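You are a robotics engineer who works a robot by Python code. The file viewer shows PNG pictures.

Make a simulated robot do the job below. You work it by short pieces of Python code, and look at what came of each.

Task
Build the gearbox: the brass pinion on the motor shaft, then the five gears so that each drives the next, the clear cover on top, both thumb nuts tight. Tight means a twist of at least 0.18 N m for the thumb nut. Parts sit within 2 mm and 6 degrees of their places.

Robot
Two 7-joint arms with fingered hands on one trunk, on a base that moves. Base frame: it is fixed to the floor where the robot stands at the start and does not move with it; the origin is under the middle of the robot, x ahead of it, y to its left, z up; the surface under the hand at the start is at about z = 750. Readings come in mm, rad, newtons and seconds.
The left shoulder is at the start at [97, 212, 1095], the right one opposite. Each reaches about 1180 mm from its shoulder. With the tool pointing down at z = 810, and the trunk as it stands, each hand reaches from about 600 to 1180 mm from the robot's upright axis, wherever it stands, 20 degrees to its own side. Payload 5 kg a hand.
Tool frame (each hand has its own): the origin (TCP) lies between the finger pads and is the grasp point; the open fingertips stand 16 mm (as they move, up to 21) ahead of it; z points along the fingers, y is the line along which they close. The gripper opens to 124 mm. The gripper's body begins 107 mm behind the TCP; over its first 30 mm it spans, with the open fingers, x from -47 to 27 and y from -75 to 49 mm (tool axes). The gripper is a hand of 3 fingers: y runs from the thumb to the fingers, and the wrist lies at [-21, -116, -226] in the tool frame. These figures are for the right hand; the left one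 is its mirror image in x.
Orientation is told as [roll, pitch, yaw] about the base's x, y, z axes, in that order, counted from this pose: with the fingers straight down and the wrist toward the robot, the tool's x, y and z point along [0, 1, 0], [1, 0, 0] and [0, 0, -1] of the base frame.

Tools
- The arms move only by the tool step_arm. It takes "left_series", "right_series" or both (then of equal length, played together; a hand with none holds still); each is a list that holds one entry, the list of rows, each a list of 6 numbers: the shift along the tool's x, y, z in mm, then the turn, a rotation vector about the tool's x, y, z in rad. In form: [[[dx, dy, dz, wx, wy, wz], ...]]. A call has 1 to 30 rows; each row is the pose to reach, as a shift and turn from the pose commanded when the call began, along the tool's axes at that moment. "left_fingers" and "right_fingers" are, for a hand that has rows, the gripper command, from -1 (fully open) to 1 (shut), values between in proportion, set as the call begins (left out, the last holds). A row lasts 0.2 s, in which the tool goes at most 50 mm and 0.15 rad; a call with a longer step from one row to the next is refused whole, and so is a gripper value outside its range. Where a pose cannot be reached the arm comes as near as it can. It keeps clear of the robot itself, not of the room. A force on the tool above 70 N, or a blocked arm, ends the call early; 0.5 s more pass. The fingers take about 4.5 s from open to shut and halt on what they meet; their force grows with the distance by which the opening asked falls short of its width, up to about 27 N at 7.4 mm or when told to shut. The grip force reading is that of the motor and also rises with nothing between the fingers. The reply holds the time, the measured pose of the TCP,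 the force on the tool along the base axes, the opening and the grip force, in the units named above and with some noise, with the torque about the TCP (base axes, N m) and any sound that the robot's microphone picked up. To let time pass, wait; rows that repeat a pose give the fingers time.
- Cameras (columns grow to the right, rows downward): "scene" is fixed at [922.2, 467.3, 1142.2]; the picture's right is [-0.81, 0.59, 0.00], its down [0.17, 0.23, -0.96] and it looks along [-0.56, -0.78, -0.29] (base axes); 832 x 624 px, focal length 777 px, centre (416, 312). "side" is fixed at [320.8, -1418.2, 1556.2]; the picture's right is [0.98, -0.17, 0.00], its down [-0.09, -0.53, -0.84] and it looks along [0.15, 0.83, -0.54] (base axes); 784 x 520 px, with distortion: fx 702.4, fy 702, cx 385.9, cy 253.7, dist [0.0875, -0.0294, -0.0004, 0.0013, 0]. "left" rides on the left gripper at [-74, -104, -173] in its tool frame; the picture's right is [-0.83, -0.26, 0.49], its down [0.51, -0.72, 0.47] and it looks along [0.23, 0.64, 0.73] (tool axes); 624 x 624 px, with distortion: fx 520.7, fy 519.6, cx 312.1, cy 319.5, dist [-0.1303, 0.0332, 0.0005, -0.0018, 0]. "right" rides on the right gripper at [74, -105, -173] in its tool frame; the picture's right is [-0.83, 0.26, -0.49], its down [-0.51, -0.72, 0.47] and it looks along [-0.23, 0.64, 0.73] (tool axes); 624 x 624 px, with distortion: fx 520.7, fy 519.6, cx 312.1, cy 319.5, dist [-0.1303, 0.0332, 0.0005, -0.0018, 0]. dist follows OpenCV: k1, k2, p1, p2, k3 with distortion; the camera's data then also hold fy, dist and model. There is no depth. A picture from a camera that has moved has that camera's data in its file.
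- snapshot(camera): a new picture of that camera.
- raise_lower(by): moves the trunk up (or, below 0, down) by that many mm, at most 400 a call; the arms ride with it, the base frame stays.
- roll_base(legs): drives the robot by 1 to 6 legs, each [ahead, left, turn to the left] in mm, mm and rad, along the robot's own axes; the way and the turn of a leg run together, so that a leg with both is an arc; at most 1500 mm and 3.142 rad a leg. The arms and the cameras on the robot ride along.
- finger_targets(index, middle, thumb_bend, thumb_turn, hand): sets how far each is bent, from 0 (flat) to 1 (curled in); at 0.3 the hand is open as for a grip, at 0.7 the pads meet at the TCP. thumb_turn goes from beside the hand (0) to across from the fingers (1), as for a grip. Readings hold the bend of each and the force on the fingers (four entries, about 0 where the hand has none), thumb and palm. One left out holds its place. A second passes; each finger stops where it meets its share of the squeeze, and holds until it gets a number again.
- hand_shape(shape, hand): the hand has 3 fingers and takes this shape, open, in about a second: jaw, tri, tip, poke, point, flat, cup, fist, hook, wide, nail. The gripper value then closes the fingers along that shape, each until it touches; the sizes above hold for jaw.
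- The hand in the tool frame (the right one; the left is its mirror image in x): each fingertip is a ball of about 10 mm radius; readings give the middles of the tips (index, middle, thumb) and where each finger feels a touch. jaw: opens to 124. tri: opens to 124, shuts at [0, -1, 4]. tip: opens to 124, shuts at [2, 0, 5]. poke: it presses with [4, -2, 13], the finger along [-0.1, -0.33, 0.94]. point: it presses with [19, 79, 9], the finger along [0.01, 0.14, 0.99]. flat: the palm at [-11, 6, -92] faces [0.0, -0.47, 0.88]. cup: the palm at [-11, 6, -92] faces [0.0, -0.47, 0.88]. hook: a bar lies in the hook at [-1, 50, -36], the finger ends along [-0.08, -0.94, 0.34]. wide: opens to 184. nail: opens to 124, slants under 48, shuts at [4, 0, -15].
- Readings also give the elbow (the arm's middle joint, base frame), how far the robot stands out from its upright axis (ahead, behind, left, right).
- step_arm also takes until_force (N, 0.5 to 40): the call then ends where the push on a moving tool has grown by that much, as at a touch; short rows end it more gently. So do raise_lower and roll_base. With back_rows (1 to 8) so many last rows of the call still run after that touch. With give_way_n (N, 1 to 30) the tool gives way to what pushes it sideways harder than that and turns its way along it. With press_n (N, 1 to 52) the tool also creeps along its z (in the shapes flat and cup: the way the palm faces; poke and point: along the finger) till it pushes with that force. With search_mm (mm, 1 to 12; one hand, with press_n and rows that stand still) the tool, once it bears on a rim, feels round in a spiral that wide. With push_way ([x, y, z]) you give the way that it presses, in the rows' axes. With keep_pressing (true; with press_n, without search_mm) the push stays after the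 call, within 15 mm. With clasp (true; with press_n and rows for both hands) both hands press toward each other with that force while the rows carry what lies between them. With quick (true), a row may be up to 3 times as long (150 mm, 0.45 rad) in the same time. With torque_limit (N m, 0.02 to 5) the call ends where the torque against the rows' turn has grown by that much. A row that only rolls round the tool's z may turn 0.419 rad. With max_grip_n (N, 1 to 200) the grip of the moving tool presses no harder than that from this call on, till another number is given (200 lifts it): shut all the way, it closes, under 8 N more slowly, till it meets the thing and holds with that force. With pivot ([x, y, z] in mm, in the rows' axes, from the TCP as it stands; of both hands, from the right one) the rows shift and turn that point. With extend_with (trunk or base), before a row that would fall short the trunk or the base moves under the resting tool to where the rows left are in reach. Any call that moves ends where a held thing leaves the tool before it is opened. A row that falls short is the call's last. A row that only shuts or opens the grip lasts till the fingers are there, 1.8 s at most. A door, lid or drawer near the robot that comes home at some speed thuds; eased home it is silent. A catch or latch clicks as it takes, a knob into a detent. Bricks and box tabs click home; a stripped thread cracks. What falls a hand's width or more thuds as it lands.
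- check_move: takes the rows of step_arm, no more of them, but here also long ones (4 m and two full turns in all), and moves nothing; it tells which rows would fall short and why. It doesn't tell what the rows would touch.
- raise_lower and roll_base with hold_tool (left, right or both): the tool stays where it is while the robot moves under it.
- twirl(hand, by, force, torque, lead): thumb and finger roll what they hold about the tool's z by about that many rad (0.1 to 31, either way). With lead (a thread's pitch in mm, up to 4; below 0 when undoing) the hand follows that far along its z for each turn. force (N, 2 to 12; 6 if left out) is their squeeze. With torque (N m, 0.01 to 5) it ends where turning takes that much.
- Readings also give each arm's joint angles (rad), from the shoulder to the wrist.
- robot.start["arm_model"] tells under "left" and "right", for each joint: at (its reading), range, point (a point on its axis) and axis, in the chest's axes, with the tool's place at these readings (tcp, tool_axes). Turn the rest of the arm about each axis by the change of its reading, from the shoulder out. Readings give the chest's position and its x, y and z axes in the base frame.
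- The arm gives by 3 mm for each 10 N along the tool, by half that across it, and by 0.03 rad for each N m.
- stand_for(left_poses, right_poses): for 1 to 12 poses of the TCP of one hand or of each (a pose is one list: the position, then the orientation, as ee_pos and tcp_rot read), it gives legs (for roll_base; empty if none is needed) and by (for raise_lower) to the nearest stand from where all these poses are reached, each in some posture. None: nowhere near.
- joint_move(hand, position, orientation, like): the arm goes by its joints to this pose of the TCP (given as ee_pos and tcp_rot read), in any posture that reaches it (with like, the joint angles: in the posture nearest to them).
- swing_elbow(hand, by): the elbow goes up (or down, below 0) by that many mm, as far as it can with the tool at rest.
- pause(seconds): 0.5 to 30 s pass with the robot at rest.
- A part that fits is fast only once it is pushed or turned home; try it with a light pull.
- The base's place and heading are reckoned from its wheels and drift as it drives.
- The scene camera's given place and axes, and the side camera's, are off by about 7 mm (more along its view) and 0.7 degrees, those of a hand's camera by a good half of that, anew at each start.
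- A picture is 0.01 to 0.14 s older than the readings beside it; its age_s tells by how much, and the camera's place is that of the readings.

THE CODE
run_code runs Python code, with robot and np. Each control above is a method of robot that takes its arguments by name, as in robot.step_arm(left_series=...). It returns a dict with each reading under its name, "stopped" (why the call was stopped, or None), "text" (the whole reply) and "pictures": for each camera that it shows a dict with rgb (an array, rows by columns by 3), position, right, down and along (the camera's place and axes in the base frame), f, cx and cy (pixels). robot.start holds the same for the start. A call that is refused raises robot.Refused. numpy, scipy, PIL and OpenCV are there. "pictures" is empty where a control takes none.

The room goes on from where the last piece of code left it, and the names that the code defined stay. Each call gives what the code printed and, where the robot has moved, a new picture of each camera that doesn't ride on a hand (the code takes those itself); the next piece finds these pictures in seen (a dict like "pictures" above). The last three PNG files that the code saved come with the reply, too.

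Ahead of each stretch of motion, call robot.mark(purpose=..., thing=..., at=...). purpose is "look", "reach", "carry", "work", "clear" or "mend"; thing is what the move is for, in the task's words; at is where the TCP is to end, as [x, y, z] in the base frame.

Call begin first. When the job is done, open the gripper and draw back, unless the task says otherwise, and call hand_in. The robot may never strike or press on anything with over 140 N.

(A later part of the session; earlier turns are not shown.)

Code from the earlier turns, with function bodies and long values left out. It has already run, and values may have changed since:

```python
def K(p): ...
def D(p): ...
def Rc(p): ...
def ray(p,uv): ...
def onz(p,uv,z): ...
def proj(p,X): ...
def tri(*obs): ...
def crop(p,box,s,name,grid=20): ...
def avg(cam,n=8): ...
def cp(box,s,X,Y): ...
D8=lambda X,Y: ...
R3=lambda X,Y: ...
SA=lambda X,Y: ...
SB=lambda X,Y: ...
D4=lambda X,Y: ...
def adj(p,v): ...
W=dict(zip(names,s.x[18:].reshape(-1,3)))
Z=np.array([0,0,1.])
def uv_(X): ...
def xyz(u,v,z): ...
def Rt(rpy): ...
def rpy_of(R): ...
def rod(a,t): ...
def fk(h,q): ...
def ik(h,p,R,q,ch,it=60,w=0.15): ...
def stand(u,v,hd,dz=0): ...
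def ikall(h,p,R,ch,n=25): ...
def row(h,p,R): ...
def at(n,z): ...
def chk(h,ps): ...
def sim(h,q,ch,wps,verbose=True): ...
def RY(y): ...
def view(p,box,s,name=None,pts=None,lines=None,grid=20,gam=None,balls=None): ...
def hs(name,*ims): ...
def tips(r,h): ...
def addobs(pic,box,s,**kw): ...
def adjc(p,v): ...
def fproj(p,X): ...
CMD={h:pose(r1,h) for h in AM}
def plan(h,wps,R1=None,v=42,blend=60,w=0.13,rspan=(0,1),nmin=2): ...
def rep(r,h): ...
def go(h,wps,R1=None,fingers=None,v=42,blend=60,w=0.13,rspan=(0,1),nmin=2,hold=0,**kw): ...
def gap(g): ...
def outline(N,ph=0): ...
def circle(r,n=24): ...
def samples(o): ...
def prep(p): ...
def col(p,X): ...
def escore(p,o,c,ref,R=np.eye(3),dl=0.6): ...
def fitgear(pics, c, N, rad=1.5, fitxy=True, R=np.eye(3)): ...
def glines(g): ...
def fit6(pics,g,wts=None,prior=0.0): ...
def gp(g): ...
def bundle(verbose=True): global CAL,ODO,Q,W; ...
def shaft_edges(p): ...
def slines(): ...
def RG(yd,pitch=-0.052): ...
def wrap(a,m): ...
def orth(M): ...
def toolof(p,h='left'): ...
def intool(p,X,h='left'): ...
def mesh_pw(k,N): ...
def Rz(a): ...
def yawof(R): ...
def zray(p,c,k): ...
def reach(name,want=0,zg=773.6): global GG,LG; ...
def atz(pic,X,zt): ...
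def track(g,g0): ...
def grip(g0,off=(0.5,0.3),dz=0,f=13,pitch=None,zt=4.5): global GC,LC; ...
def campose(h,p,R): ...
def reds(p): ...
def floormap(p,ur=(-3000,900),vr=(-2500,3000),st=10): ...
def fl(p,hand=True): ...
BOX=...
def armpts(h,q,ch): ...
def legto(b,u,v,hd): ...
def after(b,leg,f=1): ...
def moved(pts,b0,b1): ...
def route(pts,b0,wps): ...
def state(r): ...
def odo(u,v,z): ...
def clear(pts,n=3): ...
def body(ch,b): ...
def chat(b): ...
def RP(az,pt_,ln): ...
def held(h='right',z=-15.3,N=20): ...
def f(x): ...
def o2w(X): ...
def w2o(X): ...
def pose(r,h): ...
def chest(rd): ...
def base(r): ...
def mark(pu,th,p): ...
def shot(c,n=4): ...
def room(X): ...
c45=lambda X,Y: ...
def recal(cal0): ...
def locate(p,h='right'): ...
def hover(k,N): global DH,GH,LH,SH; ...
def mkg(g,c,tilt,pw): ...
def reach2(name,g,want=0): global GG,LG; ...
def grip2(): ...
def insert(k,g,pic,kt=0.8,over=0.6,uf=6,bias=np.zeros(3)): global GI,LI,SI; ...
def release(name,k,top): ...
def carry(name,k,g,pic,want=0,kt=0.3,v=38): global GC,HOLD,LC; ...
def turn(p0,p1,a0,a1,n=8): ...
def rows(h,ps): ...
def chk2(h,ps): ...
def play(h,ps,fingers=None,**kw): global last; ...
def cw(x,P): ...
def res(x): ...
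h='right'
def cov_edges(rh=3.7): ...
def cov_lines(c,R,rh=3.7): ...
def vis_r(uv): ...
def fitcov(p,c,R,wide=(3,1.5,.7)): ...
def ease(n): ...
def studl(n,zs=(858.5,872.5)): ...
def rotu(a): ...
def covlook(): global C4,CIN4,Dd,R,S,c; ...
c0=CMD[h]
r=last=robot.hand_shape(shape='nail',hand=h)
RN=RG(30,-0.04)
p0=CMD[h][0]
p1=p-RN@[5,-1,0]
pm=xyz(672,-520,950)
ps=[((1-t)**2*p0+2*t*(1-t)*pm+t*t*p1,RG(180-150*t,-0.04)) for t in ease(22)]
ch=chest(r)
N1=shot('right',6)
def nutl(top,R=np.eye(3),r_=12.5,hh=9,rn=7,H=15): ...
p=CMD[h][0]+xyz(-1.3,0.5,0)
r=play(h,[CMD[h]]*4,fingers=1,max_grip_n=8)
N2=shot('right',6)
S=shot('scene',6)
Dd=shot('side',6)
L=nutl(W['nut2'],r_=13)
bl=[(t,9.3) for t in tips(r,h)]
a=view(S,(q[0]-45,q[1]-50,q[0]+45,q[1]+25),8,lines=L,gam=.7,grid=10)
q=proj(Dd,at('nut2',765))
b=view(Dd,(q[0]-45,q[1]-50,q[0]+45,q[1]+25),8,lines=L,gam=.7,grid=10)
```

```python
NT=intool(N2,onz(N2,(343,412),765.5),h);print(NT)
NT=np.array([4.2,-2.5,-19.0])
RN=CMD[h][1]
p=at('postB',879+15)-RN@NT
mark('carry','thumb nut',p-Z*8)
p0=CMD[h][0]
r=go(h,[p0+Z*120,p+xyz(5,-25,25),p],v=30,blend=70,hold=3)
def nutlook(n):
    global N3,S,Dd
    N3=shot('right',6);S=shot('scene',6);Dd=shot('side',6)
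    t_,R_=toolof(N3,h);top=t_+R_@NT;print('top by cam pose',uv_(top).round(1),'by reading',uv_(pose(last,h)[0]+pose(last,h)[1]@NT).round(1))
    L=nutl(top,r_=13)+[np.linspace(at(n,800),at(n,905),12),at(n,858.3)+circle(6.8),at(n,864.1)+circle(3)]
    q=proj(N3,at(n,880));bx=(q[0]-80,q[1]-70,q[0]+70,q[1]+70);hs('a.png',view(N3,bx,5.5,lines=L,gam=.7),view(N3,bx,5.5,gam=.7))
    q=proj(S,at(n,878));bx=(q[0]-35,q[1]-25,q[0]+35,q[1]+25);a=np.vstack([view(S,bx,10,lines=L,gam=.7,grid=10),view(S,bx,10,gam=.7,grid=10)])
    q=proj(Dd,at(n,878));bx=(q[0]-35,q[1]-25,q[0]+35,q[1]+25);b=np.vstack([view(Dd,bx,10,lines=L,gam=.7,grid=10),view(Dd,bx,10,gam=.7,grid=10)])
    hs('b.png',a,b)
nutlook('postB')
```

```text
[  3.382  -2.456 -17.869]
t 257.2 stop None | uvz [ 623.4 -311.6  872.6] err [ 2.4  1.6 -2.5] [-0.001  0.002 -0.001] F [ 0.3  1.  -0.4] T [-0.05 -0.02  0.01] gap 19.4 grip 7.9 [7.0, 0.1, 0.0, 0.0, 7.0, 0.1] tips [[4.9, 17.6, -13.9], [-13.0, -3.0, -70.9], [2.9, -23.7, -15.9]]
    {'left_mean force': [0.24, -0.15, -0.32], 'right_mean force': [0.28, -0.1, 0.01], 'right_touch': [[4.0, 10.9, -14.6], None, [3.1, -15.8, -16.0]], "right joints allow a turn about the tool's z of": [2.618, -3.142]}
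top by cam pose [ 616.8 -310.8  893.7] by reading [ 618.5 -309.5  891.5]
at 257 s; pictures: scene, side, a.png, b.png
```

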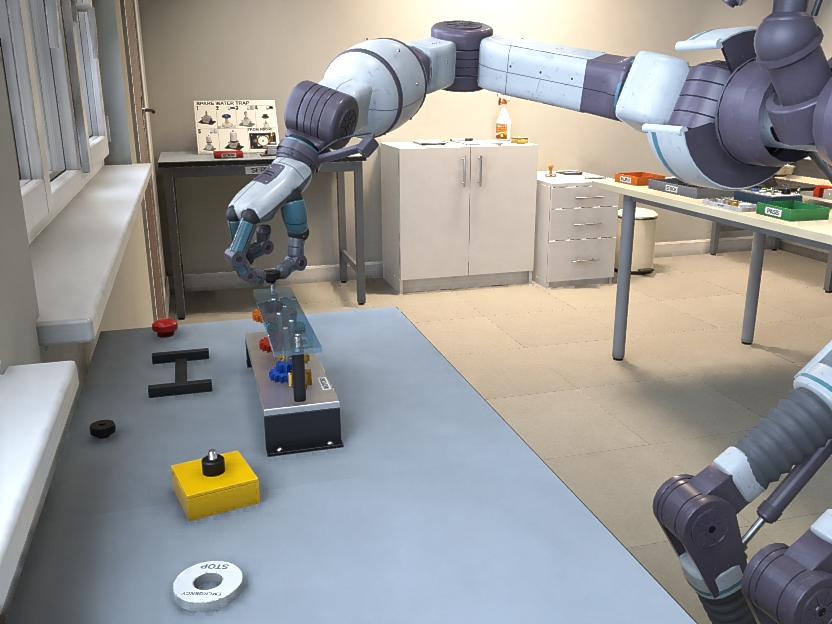

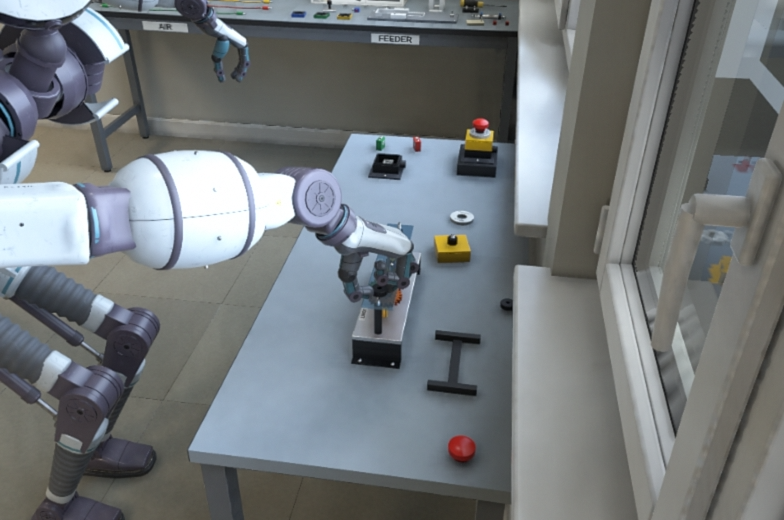

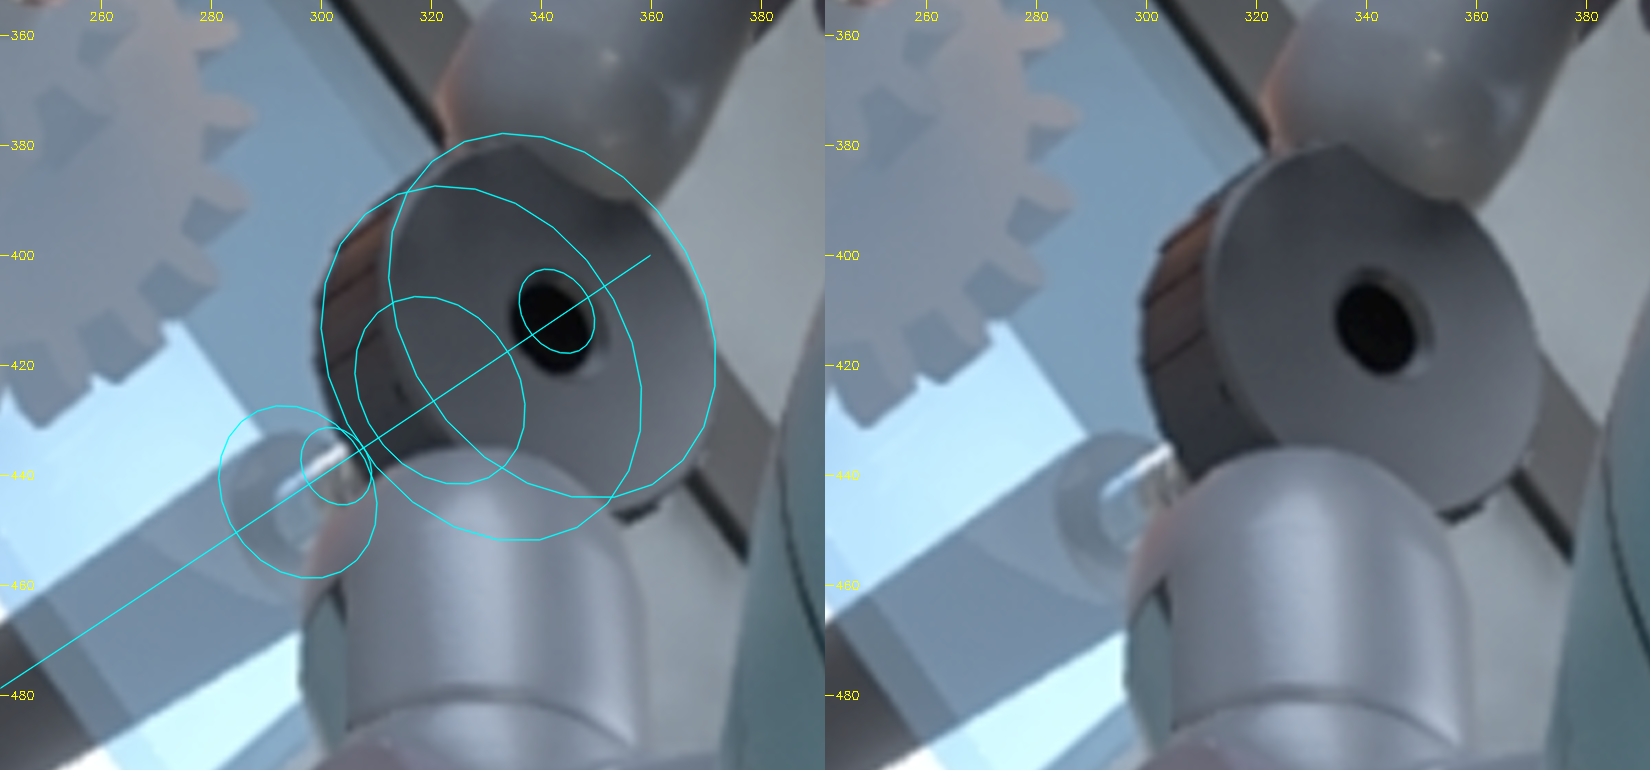

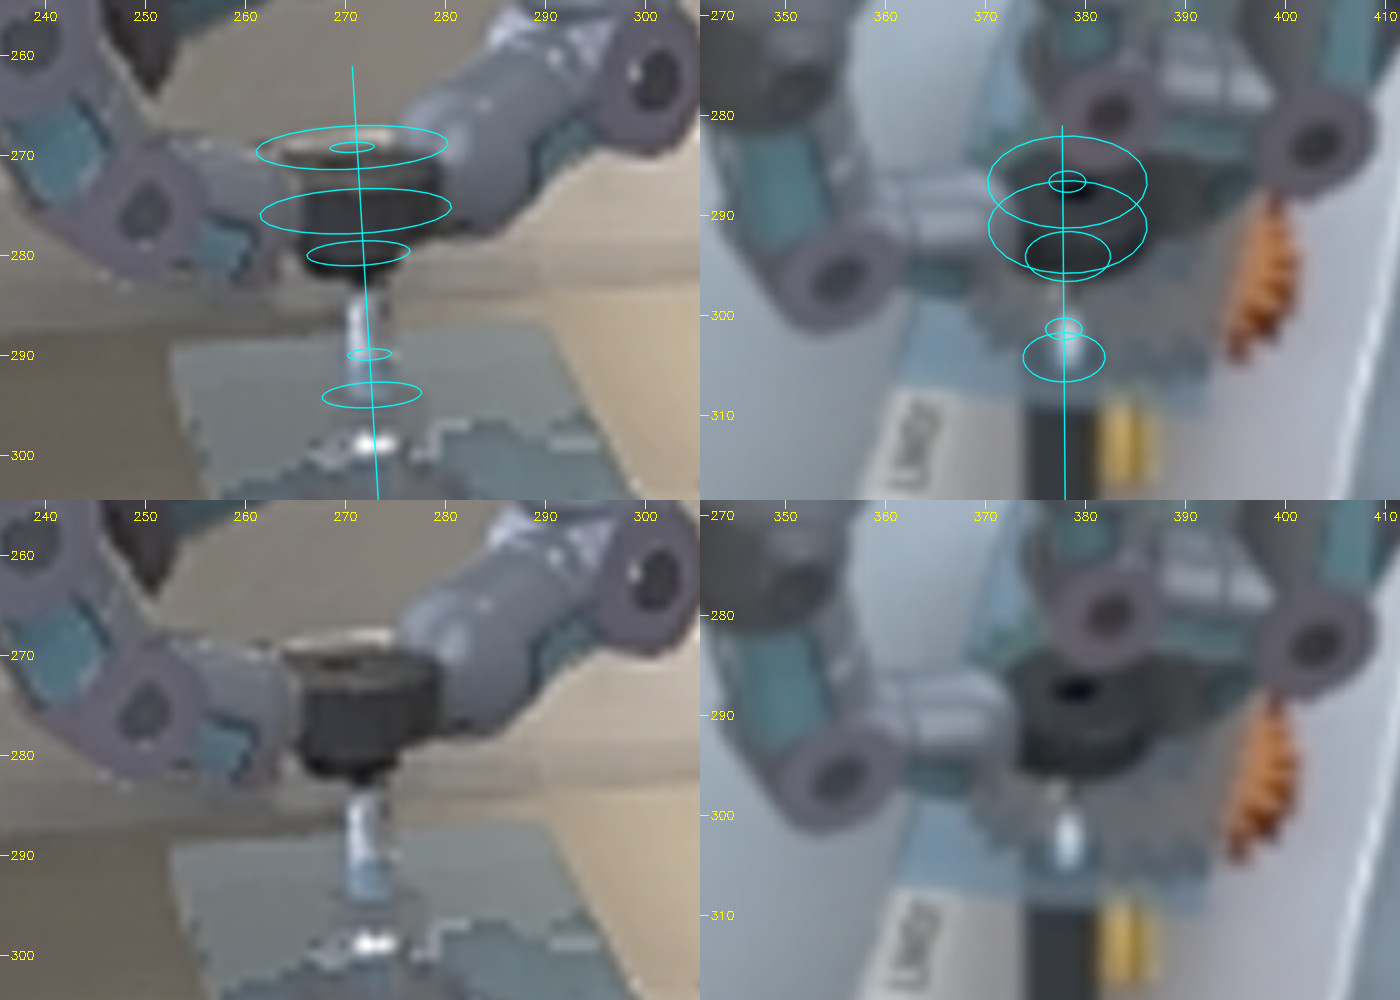

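```python
p=CMD[h][0]+xyz(-2.1,-1.2,0)
ps=[(p,RN),(p-Z*.7,RN)]+[(p-Z*z,RN) for z in np.arange(2,13,1.5)]
r=play(h,ps,until_force=2.5)
print(r['text'][:200])
nutlook('postB')
```

```text
t 259.7 stop stopped in row 10 (right hand): the force on the tool changed by as much as was asked; the commanded pose now lies on the row's line, as far along as the tool got | uvz [ 620.8 -313.4  866.2] err [0. 0. 0.] [-0.002  0.001 -0.001] F [ 0.2 -0.2 -1.4] T [-0.04 -0.04 -0.01] gap 19.1 grip 8.2 [7.1, 0.1, 0.0, 0.1, 6.7, 0.1] tips [[4.9, 17.6, -13.9], [-13.0, -3.0, -70.9], [2.9, -23.7, -15.9]]
    {'right_touch': [[5.2, 11.4, -14.1], None, [3.2, -15.3, -16.8]], "right joints allow a turn about the tool's z of": [2.618, -3.142], 'stopped in row 10 (right hand)': "the force on the tool changed by as much as was asked; the commanded pose now lies on the row's line, as far along as the tool got"}
time_s: 259.7
left_ee_pos: [243.5, 663.3, 872.8]
left_tcp_rot: [0.136, 0.105, 0.644]
left_wrist_force: [-0.7, 0.7, -0.3]
left_torque: [-0.01, 0.0, 0.0]
left_finger_gap: 30.5
left_gripper_force: 0.1
le
top by cam pose [ 613.8 -312.4  885.5] by reading [ 615.9 -311.4  885.1]
at 260 s; pictures: scene, side, a.png, b.png
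```

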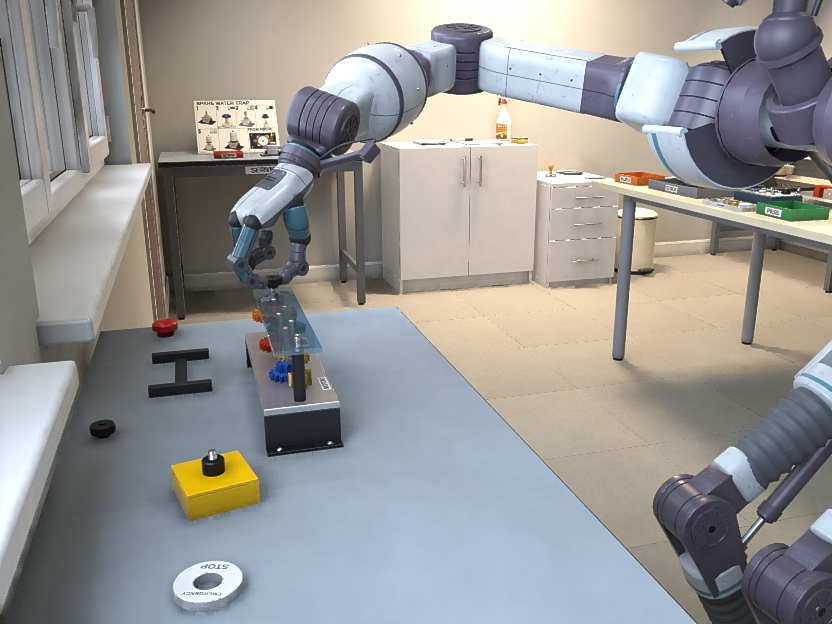

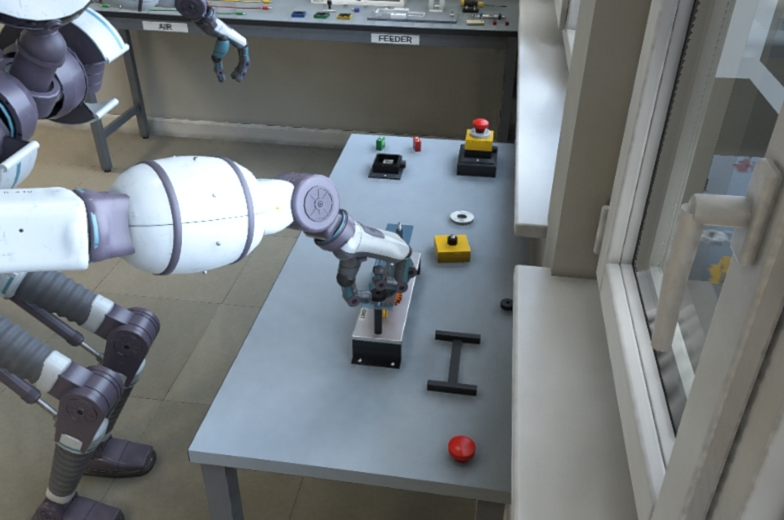

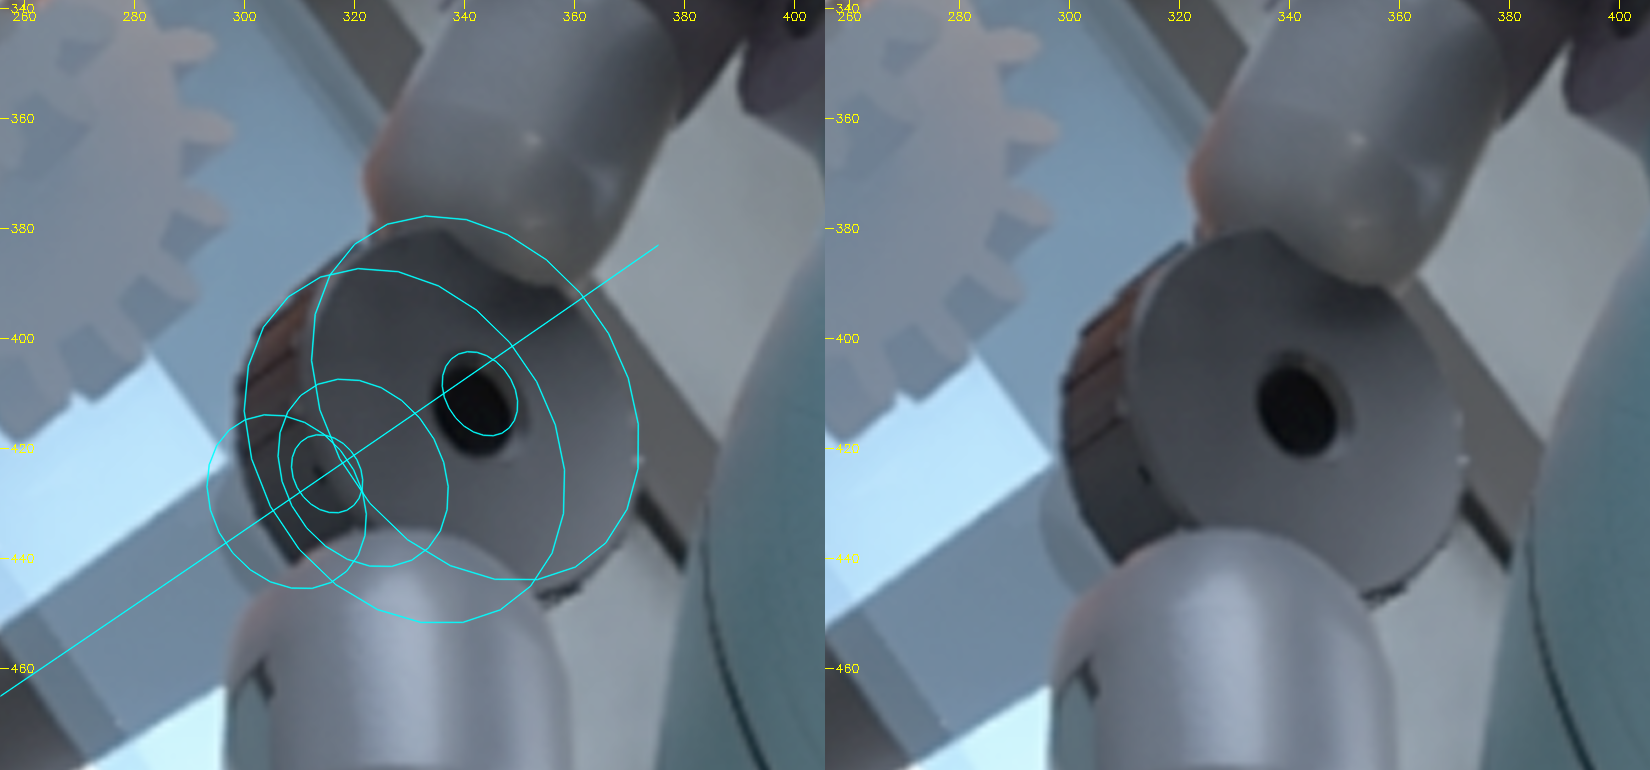

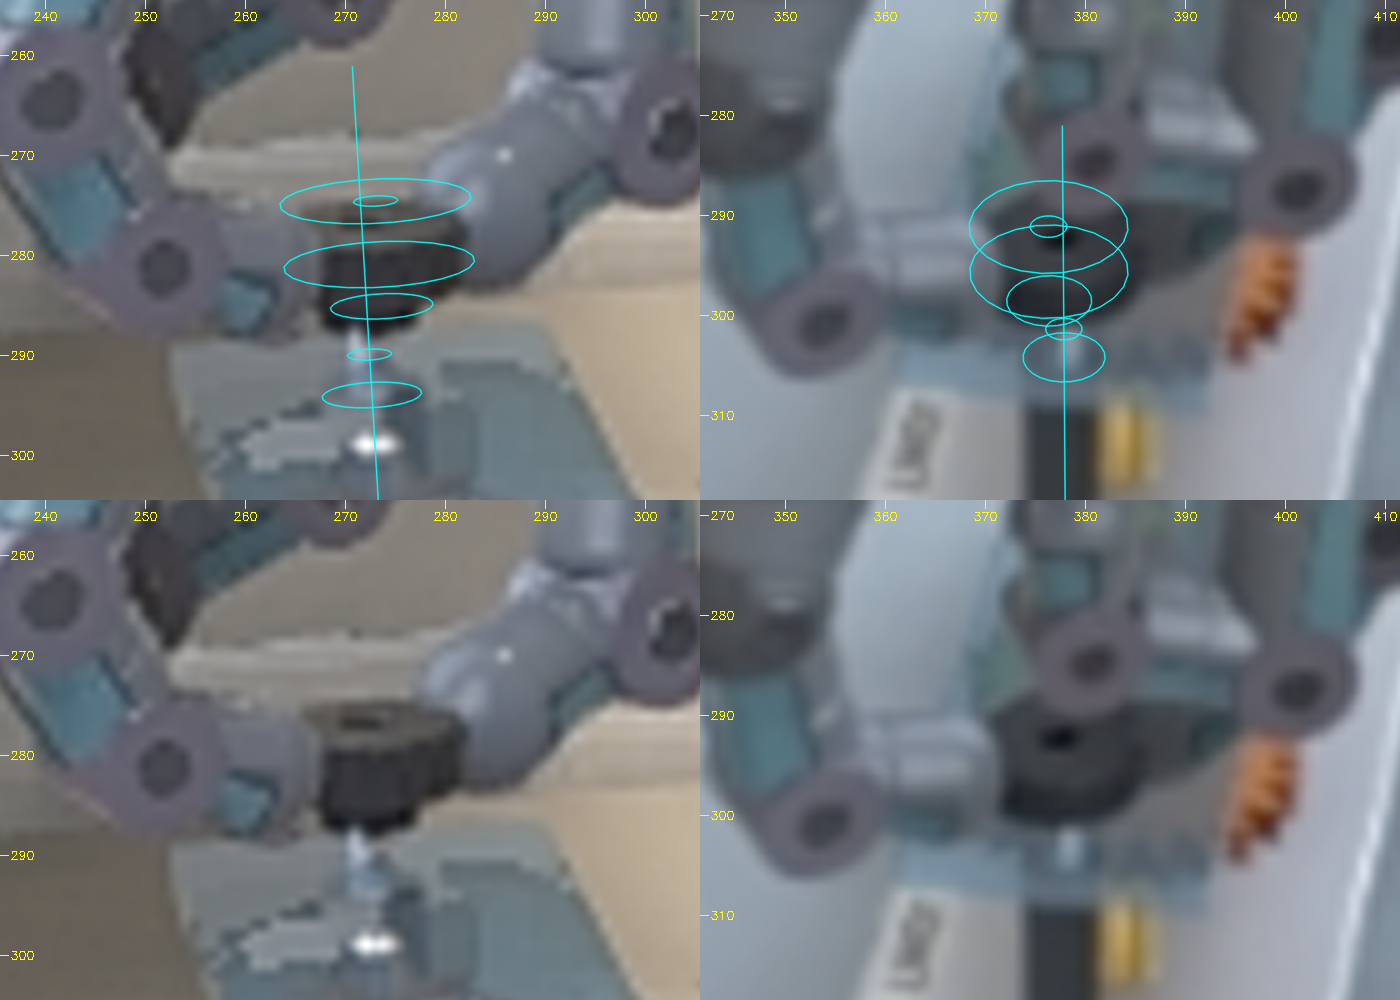

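```python
mark('work','thumb nut',CMD[h][0]-Z*4)
r=last=robot.twirl(hand=h,by=6.3,force=6,torque=0.26,lead=1.0);rep(r,h);print(r['text'][:400]);print(r['text'][-500:])
S0=S;N0=N3
nutlook('postB')
```

```text
t 284.1 stop None | uvz [ 618.9 -313.1  865.7] err [-1.9  0.4 -0.5] [-0.002  0.001 -0.001] F [-0.2  0.2  0.3] T [ 0.01  0.   -0.03] gap 25.7 grip 0.1 [0.0, 0.0, 0.1, 0.0, 0.0, 0.0] tips [[11.9, 22.2, -14.2], [-13.1, -4.0, -62.9], [-3.8, -24.0, -15.9]]
    {'fingers rolled': 6.266, 'strokes': 12}
time_s: 284.1
left_ee_pos: [243.4, 663.3, 872.9]
left_tcp_rot: [0.136, 0.105, 0.644]
left_wrist_force: [-0.4, 0.0, 0.2]
left_torque: [-0.02, 0.0, -0.01]
left_finger_gap: 30.5
left_gripper_force: 0.0
left_shape: tri
left_bend: [0.6, 0.6, 0.6, 1.0]
left_finger forces: [0.1, 0.0, 0.1, 0.1, 0.0, 0.0]
left_fingertips: [[-13.1, 23.4, 5.1], [11.7, 24.4, 3.7], [0.2, -26.2, 3.4]]
left_joint angles: [1.801,
.0, 0.0, 0.0]
right_fingertips: [[11.9, 22.2, -14.2], [-13.1, -4.0, -62.9], [-3.8, -24.0, -15.9]]
right_joint angles: [2.555, 1.016, -2.061, 1.883, 1.386, -0.71, 0.494]
right_elbow: [21.0, -738.2, 1177.7]
trunk travel left (down, up): [-286.0, 278.0]
robot x, y, heading: [-171.6, -60.1, -0.262]
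stands out: [850.0, 310.0, 879.0, 694.0]
chest position: [-95.6, -80.9, 1108.8]
chest axes: [[0.7846, -0.2115, -0.5828], [0.2603, 0.9655, 0.0], [0.5627, -0.1517, 0.8126]]
fingers rolled: 6.266
strokes: 12
top by cam pose [ 612.6 -311.3  883.4] by reading [ 614.  -311.   884.6]
at 284 s; pictures: scene, side, a.png, b.png
```

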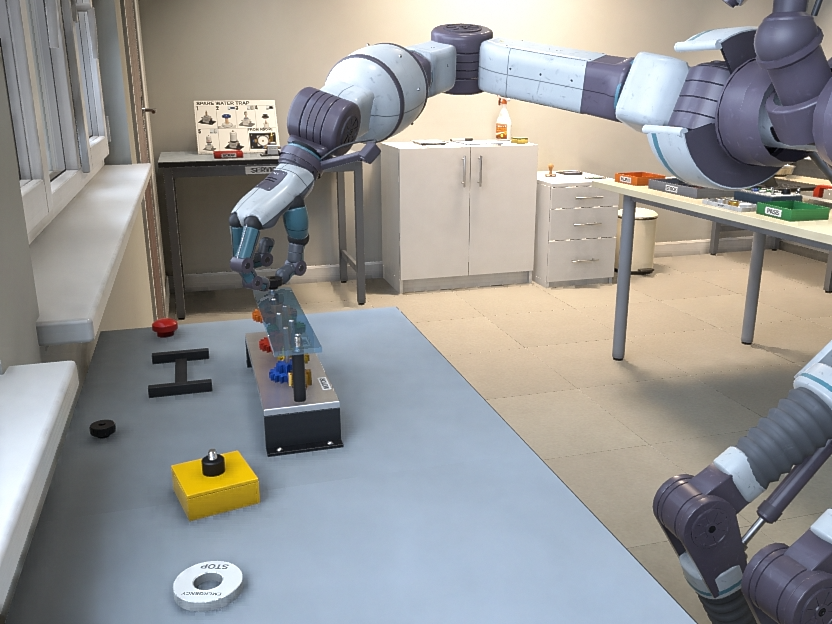

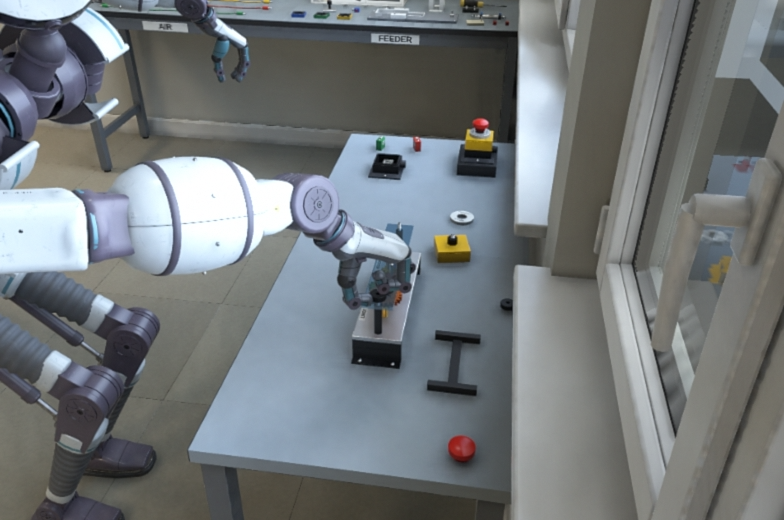

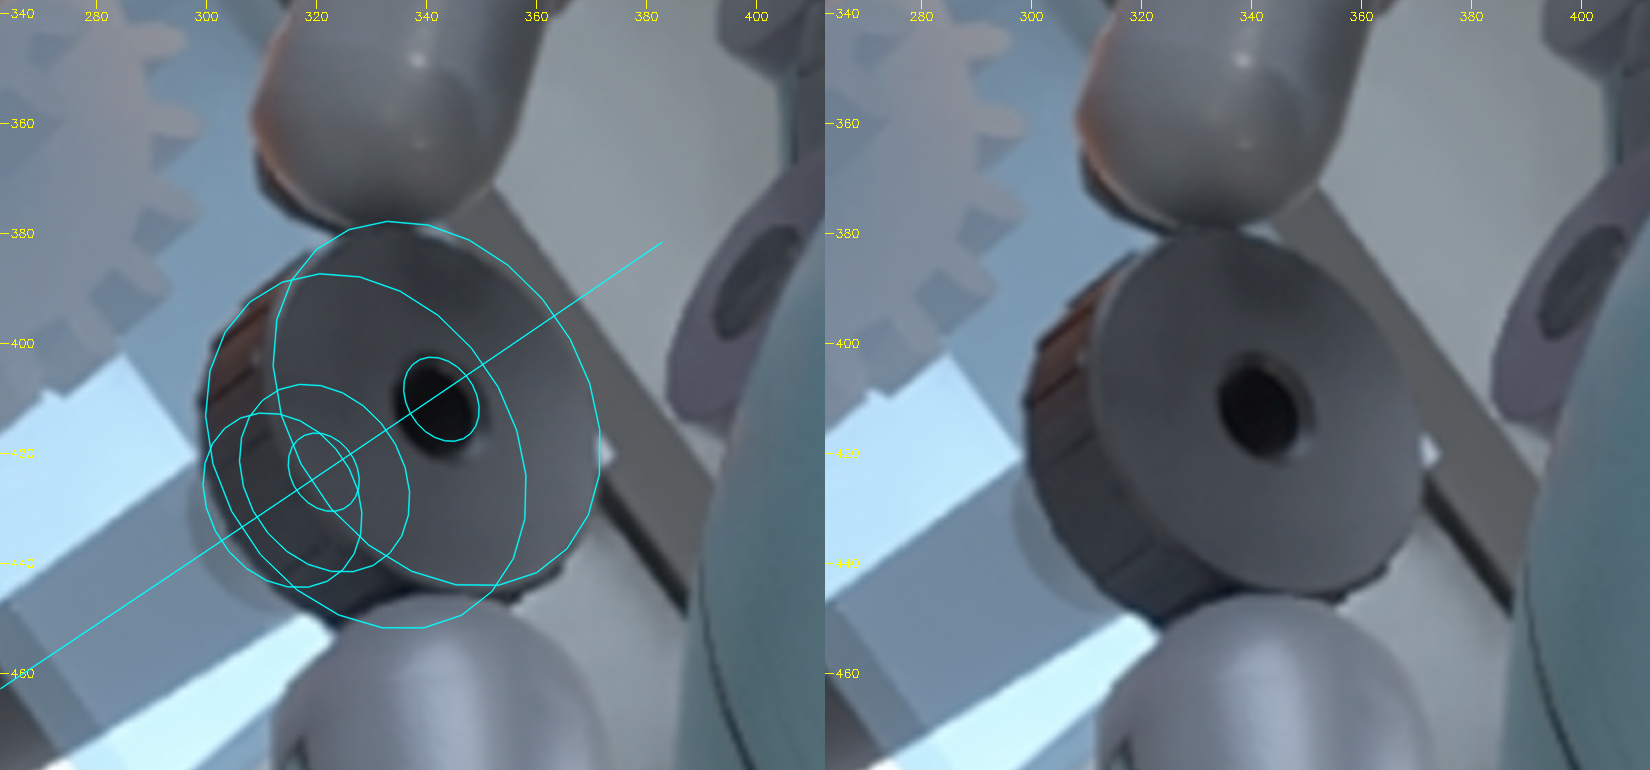

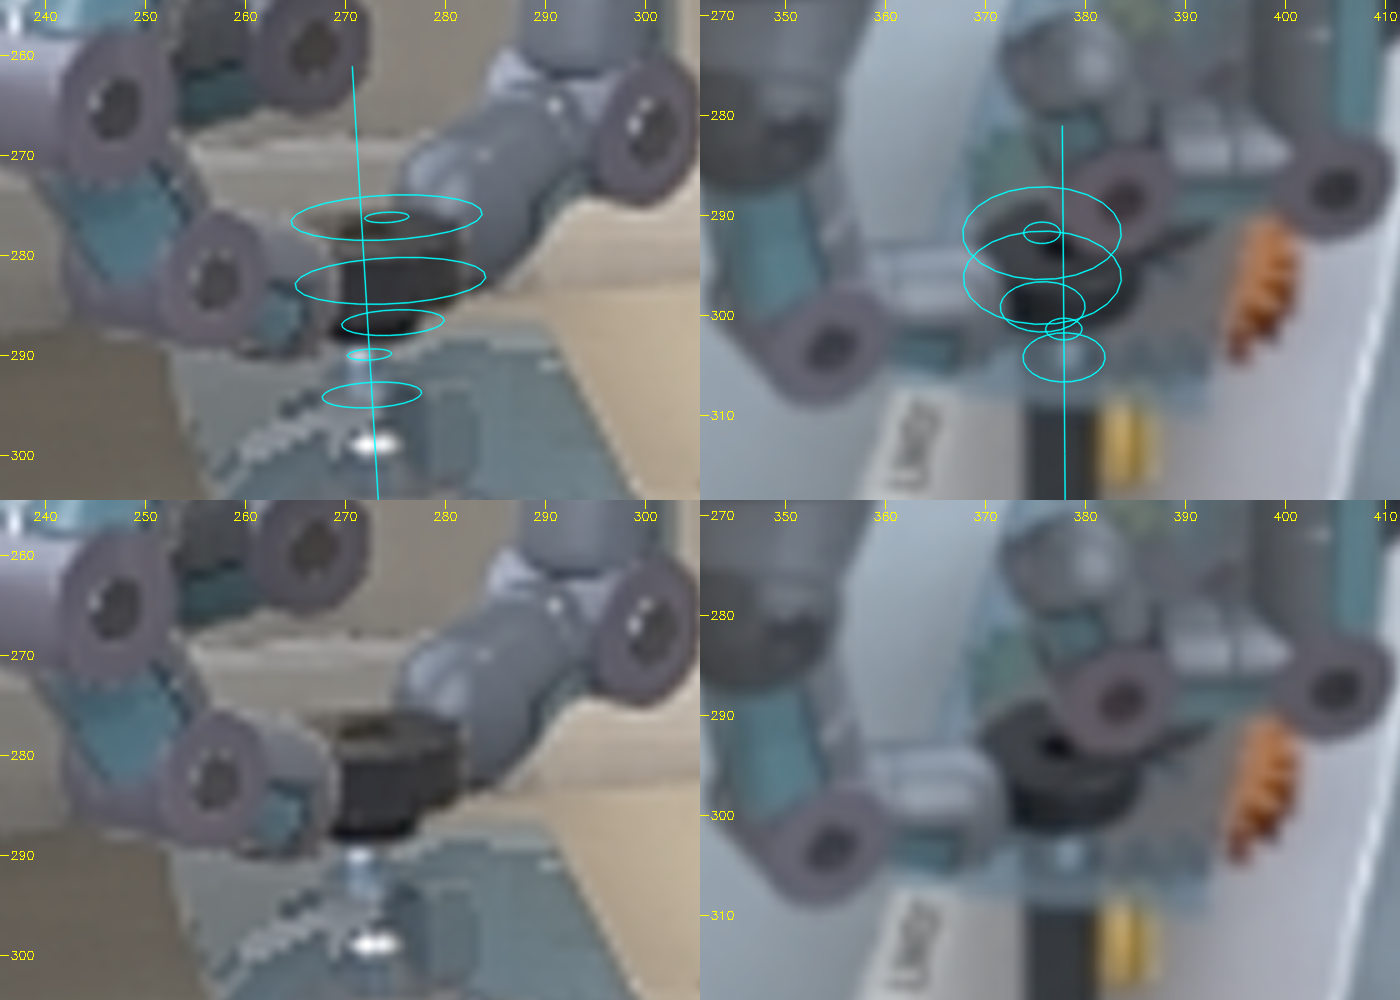

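```python
r=last=robot.twirl(hand=h,by=19,force=6,torque=0.26,lead=1.2);rep(r,h);print(r['text'][-400:])
nutlook('postB')
```

```text
t 359.8 stop None | uvz [ 609.1 -303.   869.6] err [-11.6  10.4   3.4] [-0.002 -0.003  0.193] F [ 0.2 -0.3  0.5] T [ 0.    0.   -0.01] gap 30.6 grip 0.0 [0.0, 0.1, 0.0, 0.0, 0.0, 0.0] tips [[4.3, 24.3, -14.6], [-12.3, -4.2, -57.2], [3.0, -26.0, -16.5]]
    {'left_mean force': [0.09, -0.04, 0.05], 'right_mean force': [-1.49, 0.02, 1.19], 'fingers rolled': 16.685, 'strokes': 26}
ght_joint angles: [1.726, 0.991, -0.977, 1.862, 1.311, -1.14, 0.101]
right_elbow: [23.0, -728.9, 986.8]
trunk travel left (down, up): [-286.0, 278.0]
robot x, y, heading: [-171.7, -60.1, -0.262]
stands out: [842.0, 310.0, 879.0, 689.0]
chest position: [-96.0, -82.8, 1109.1]
chest axes: [[0.7847, -0.2116, -0.5826], [0.2603, 0.9655, 0.0], [0.5626, -0.1516, 0.8127]]
fingers rolled: 16.685
strokes: 26
top by cam pose [ 603.2 -301.   888. ] by reading [ 603.9 -302.   888.5]
at 360 s; pictures: scene, side, a.png, b.png
```

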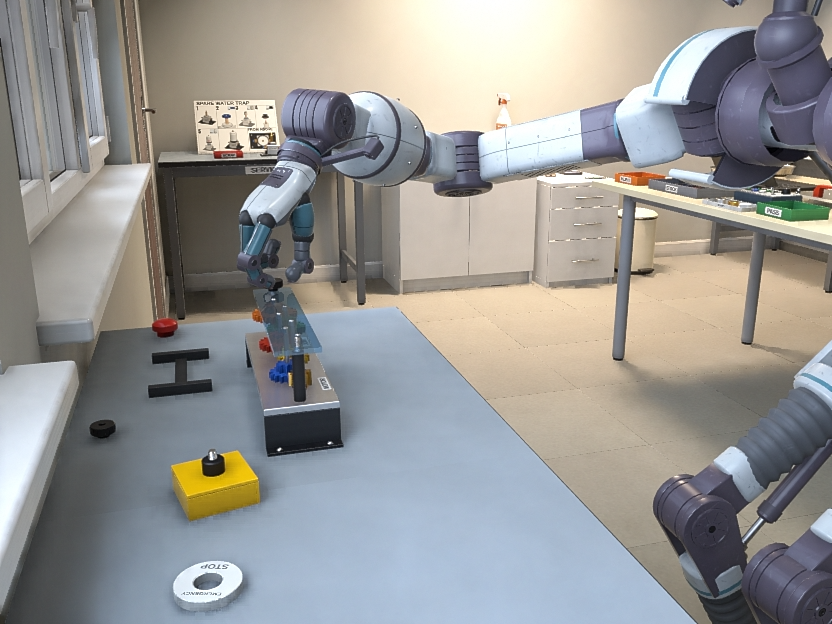

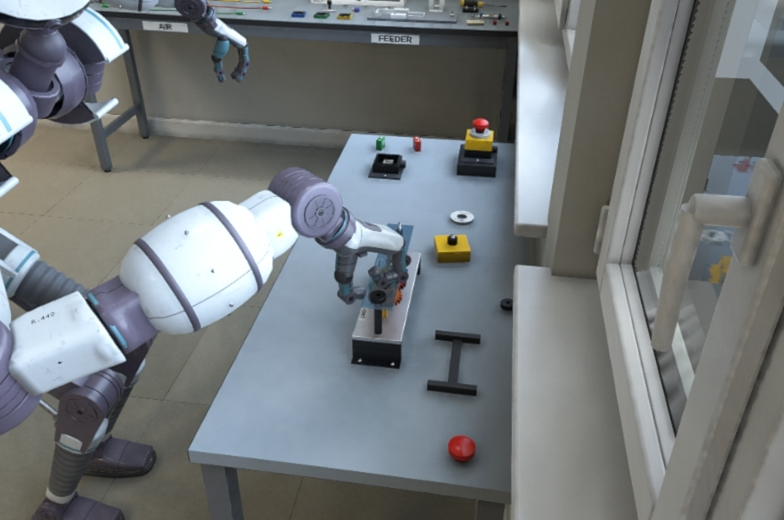

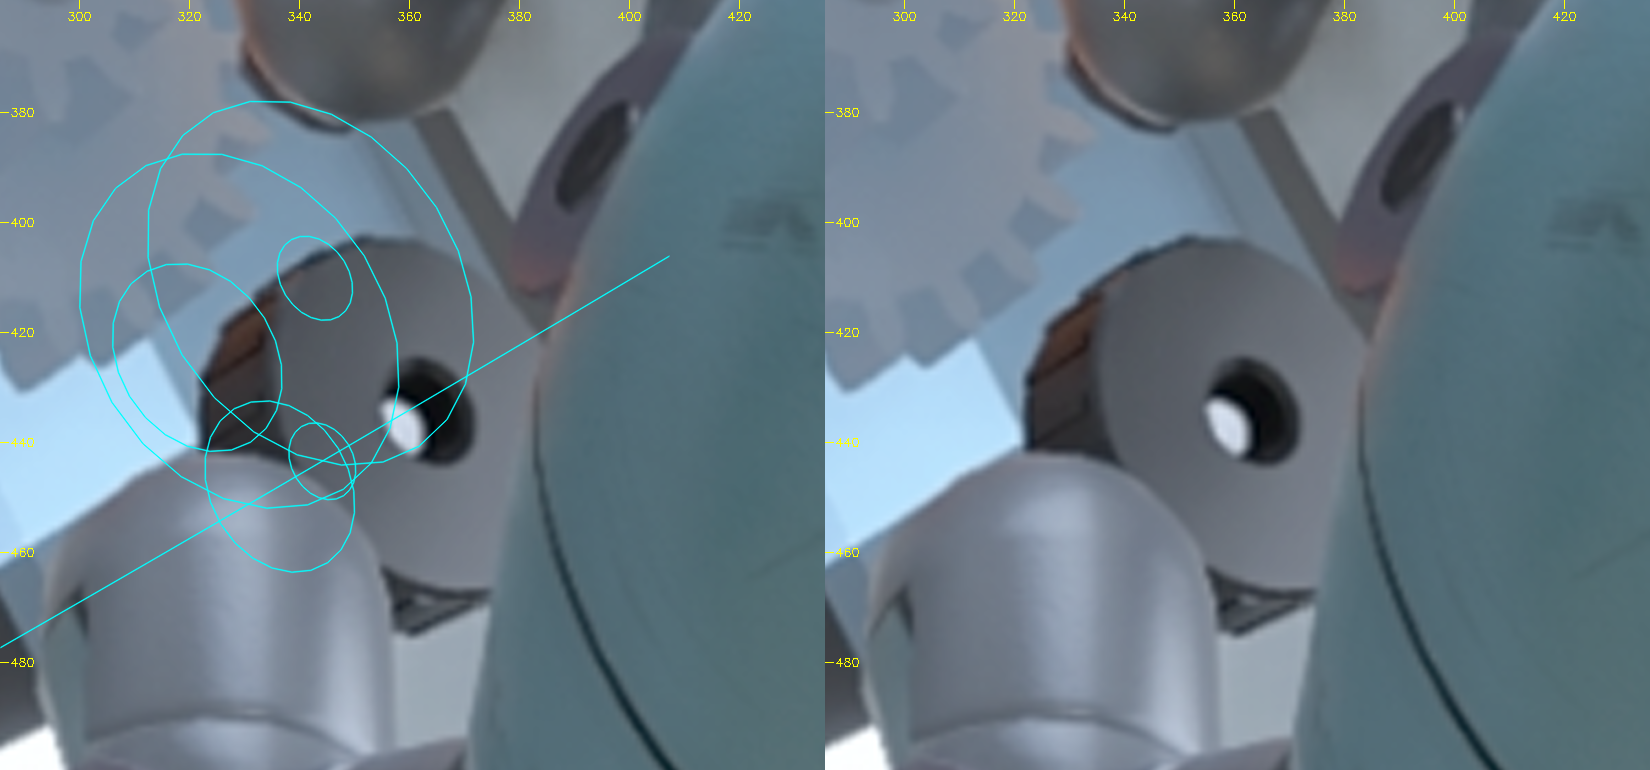

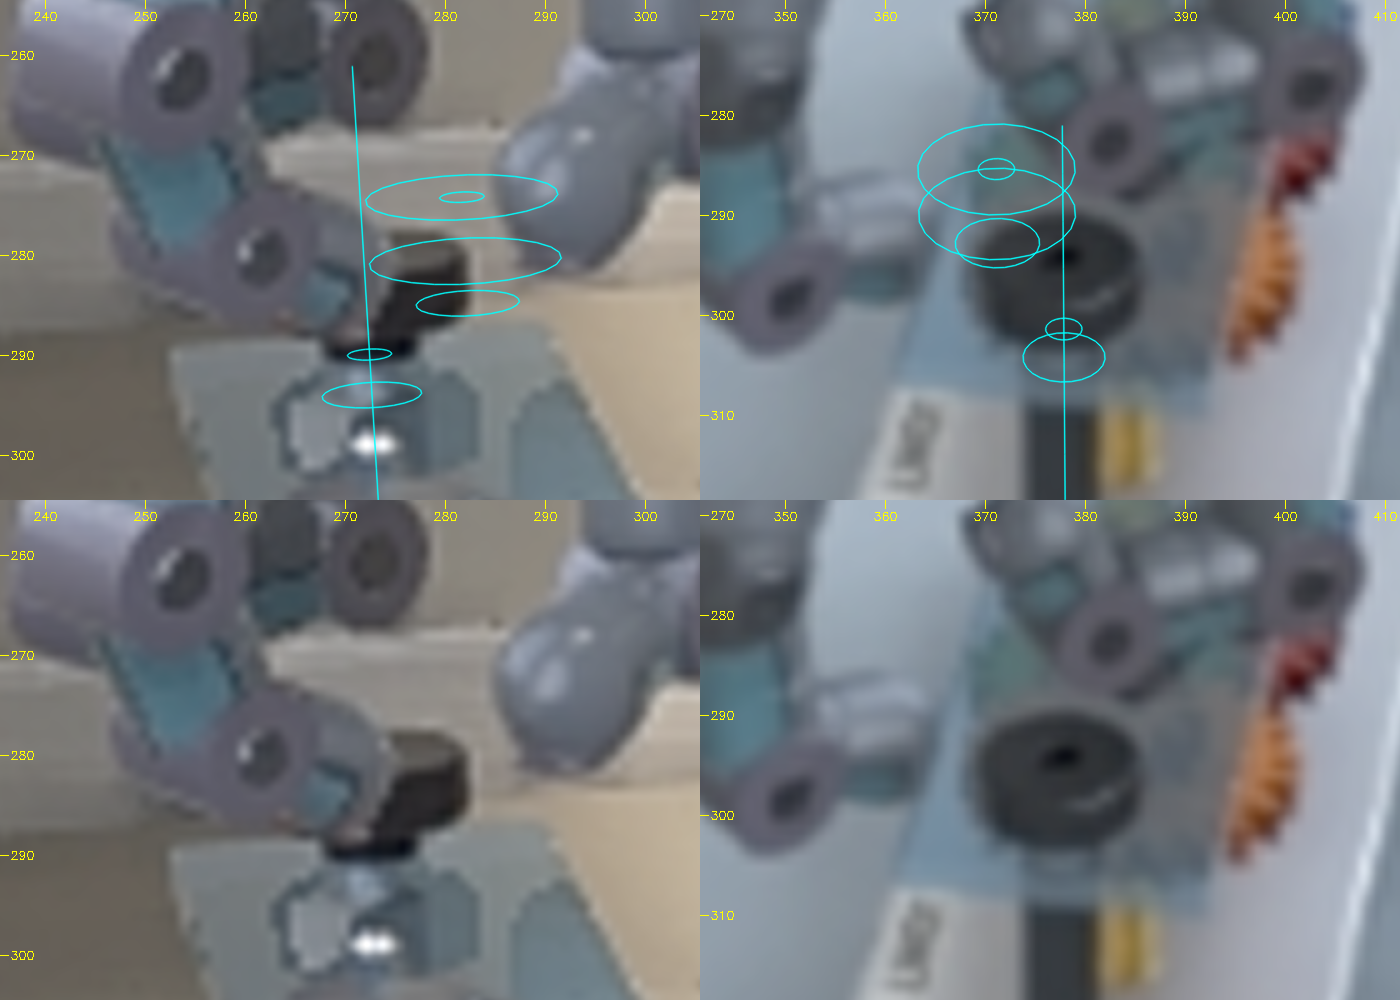

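```python
print(r['text'][r['text'].find('right_ee_pos'):]);print(r['text'][:60])
S=shot('scene',12)
q=proj(S,at('postB',872));bx=(q[0]-18,q[1]-14,q[0]+18,q[1]+14)
hs('a.png',view(S,bx,20,lines=nutl(at('postB',879.1),r_=13)+[at('postB',858.3)+circle(6.8)],gam=.7,grid=5),view(S,bx,20,gam=.7,grid=5))
q=proj(S,at('nut1',758));bx=(q[0]-18,q[1]-14,q[0]+18,q[1]+14)
hs('b.png',view(S,bx,20,lines=nutl(W['nut1'],r_=13),gam=.6,grid=5),view(S,bx,20,gam=.6,grid=5));
```

```text
right_ee_pos: [519.3, -482.9, 869.6]
right_tcp_rot: [-0.003, -0.041, 0.413]
right_wrist_force: [0.1, -0.4, 0.5]
right_mean force: [-1.49, 0.02, 1.19]
right_torque: [0.0, 0.0, -0.01]
right_finger_gap: 30.6
right_gripper_force: 0.0
right_shape: nail
right_bend: [0.71, 0.93, 0.5, 1.0]
right_finger forces: [0.0, 0.1, 0.0, 0.0, 0.0, 0.0]
right_fingertips: [[4.3, 24.3, -14.6], [-12.3, -4.2, -57.2], [3.0, -26.0, -16.5]]
right_joint angles: [1.726, 0.991, -0.977, 1.862, 1.311, -1.14, 0.101]
right_elbow: [23.0, -728.9, 986.8]
trunk travel left (down, up): [-286.0, 278.0]
robot x, y, heading: [-171.7, -60.1, -0.262]
stands out: [842.0, 310.0, 879.0, 689.0]
chest position: [-96.0, -82.8, 1109.1]
chest axes: [[0.7847, -0.2116, -0.5826], [0.2603, 0.9655, 0.0], [0.5626, -0.1516, 0.8127]]
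fingers rolled: 16.685
strokes: 26
time_s: 359.8
left_ee_pos: [243.5, 663.3, 872.8]
left_tcp_ro
at 360 s; pictures: a.png, b.png
```

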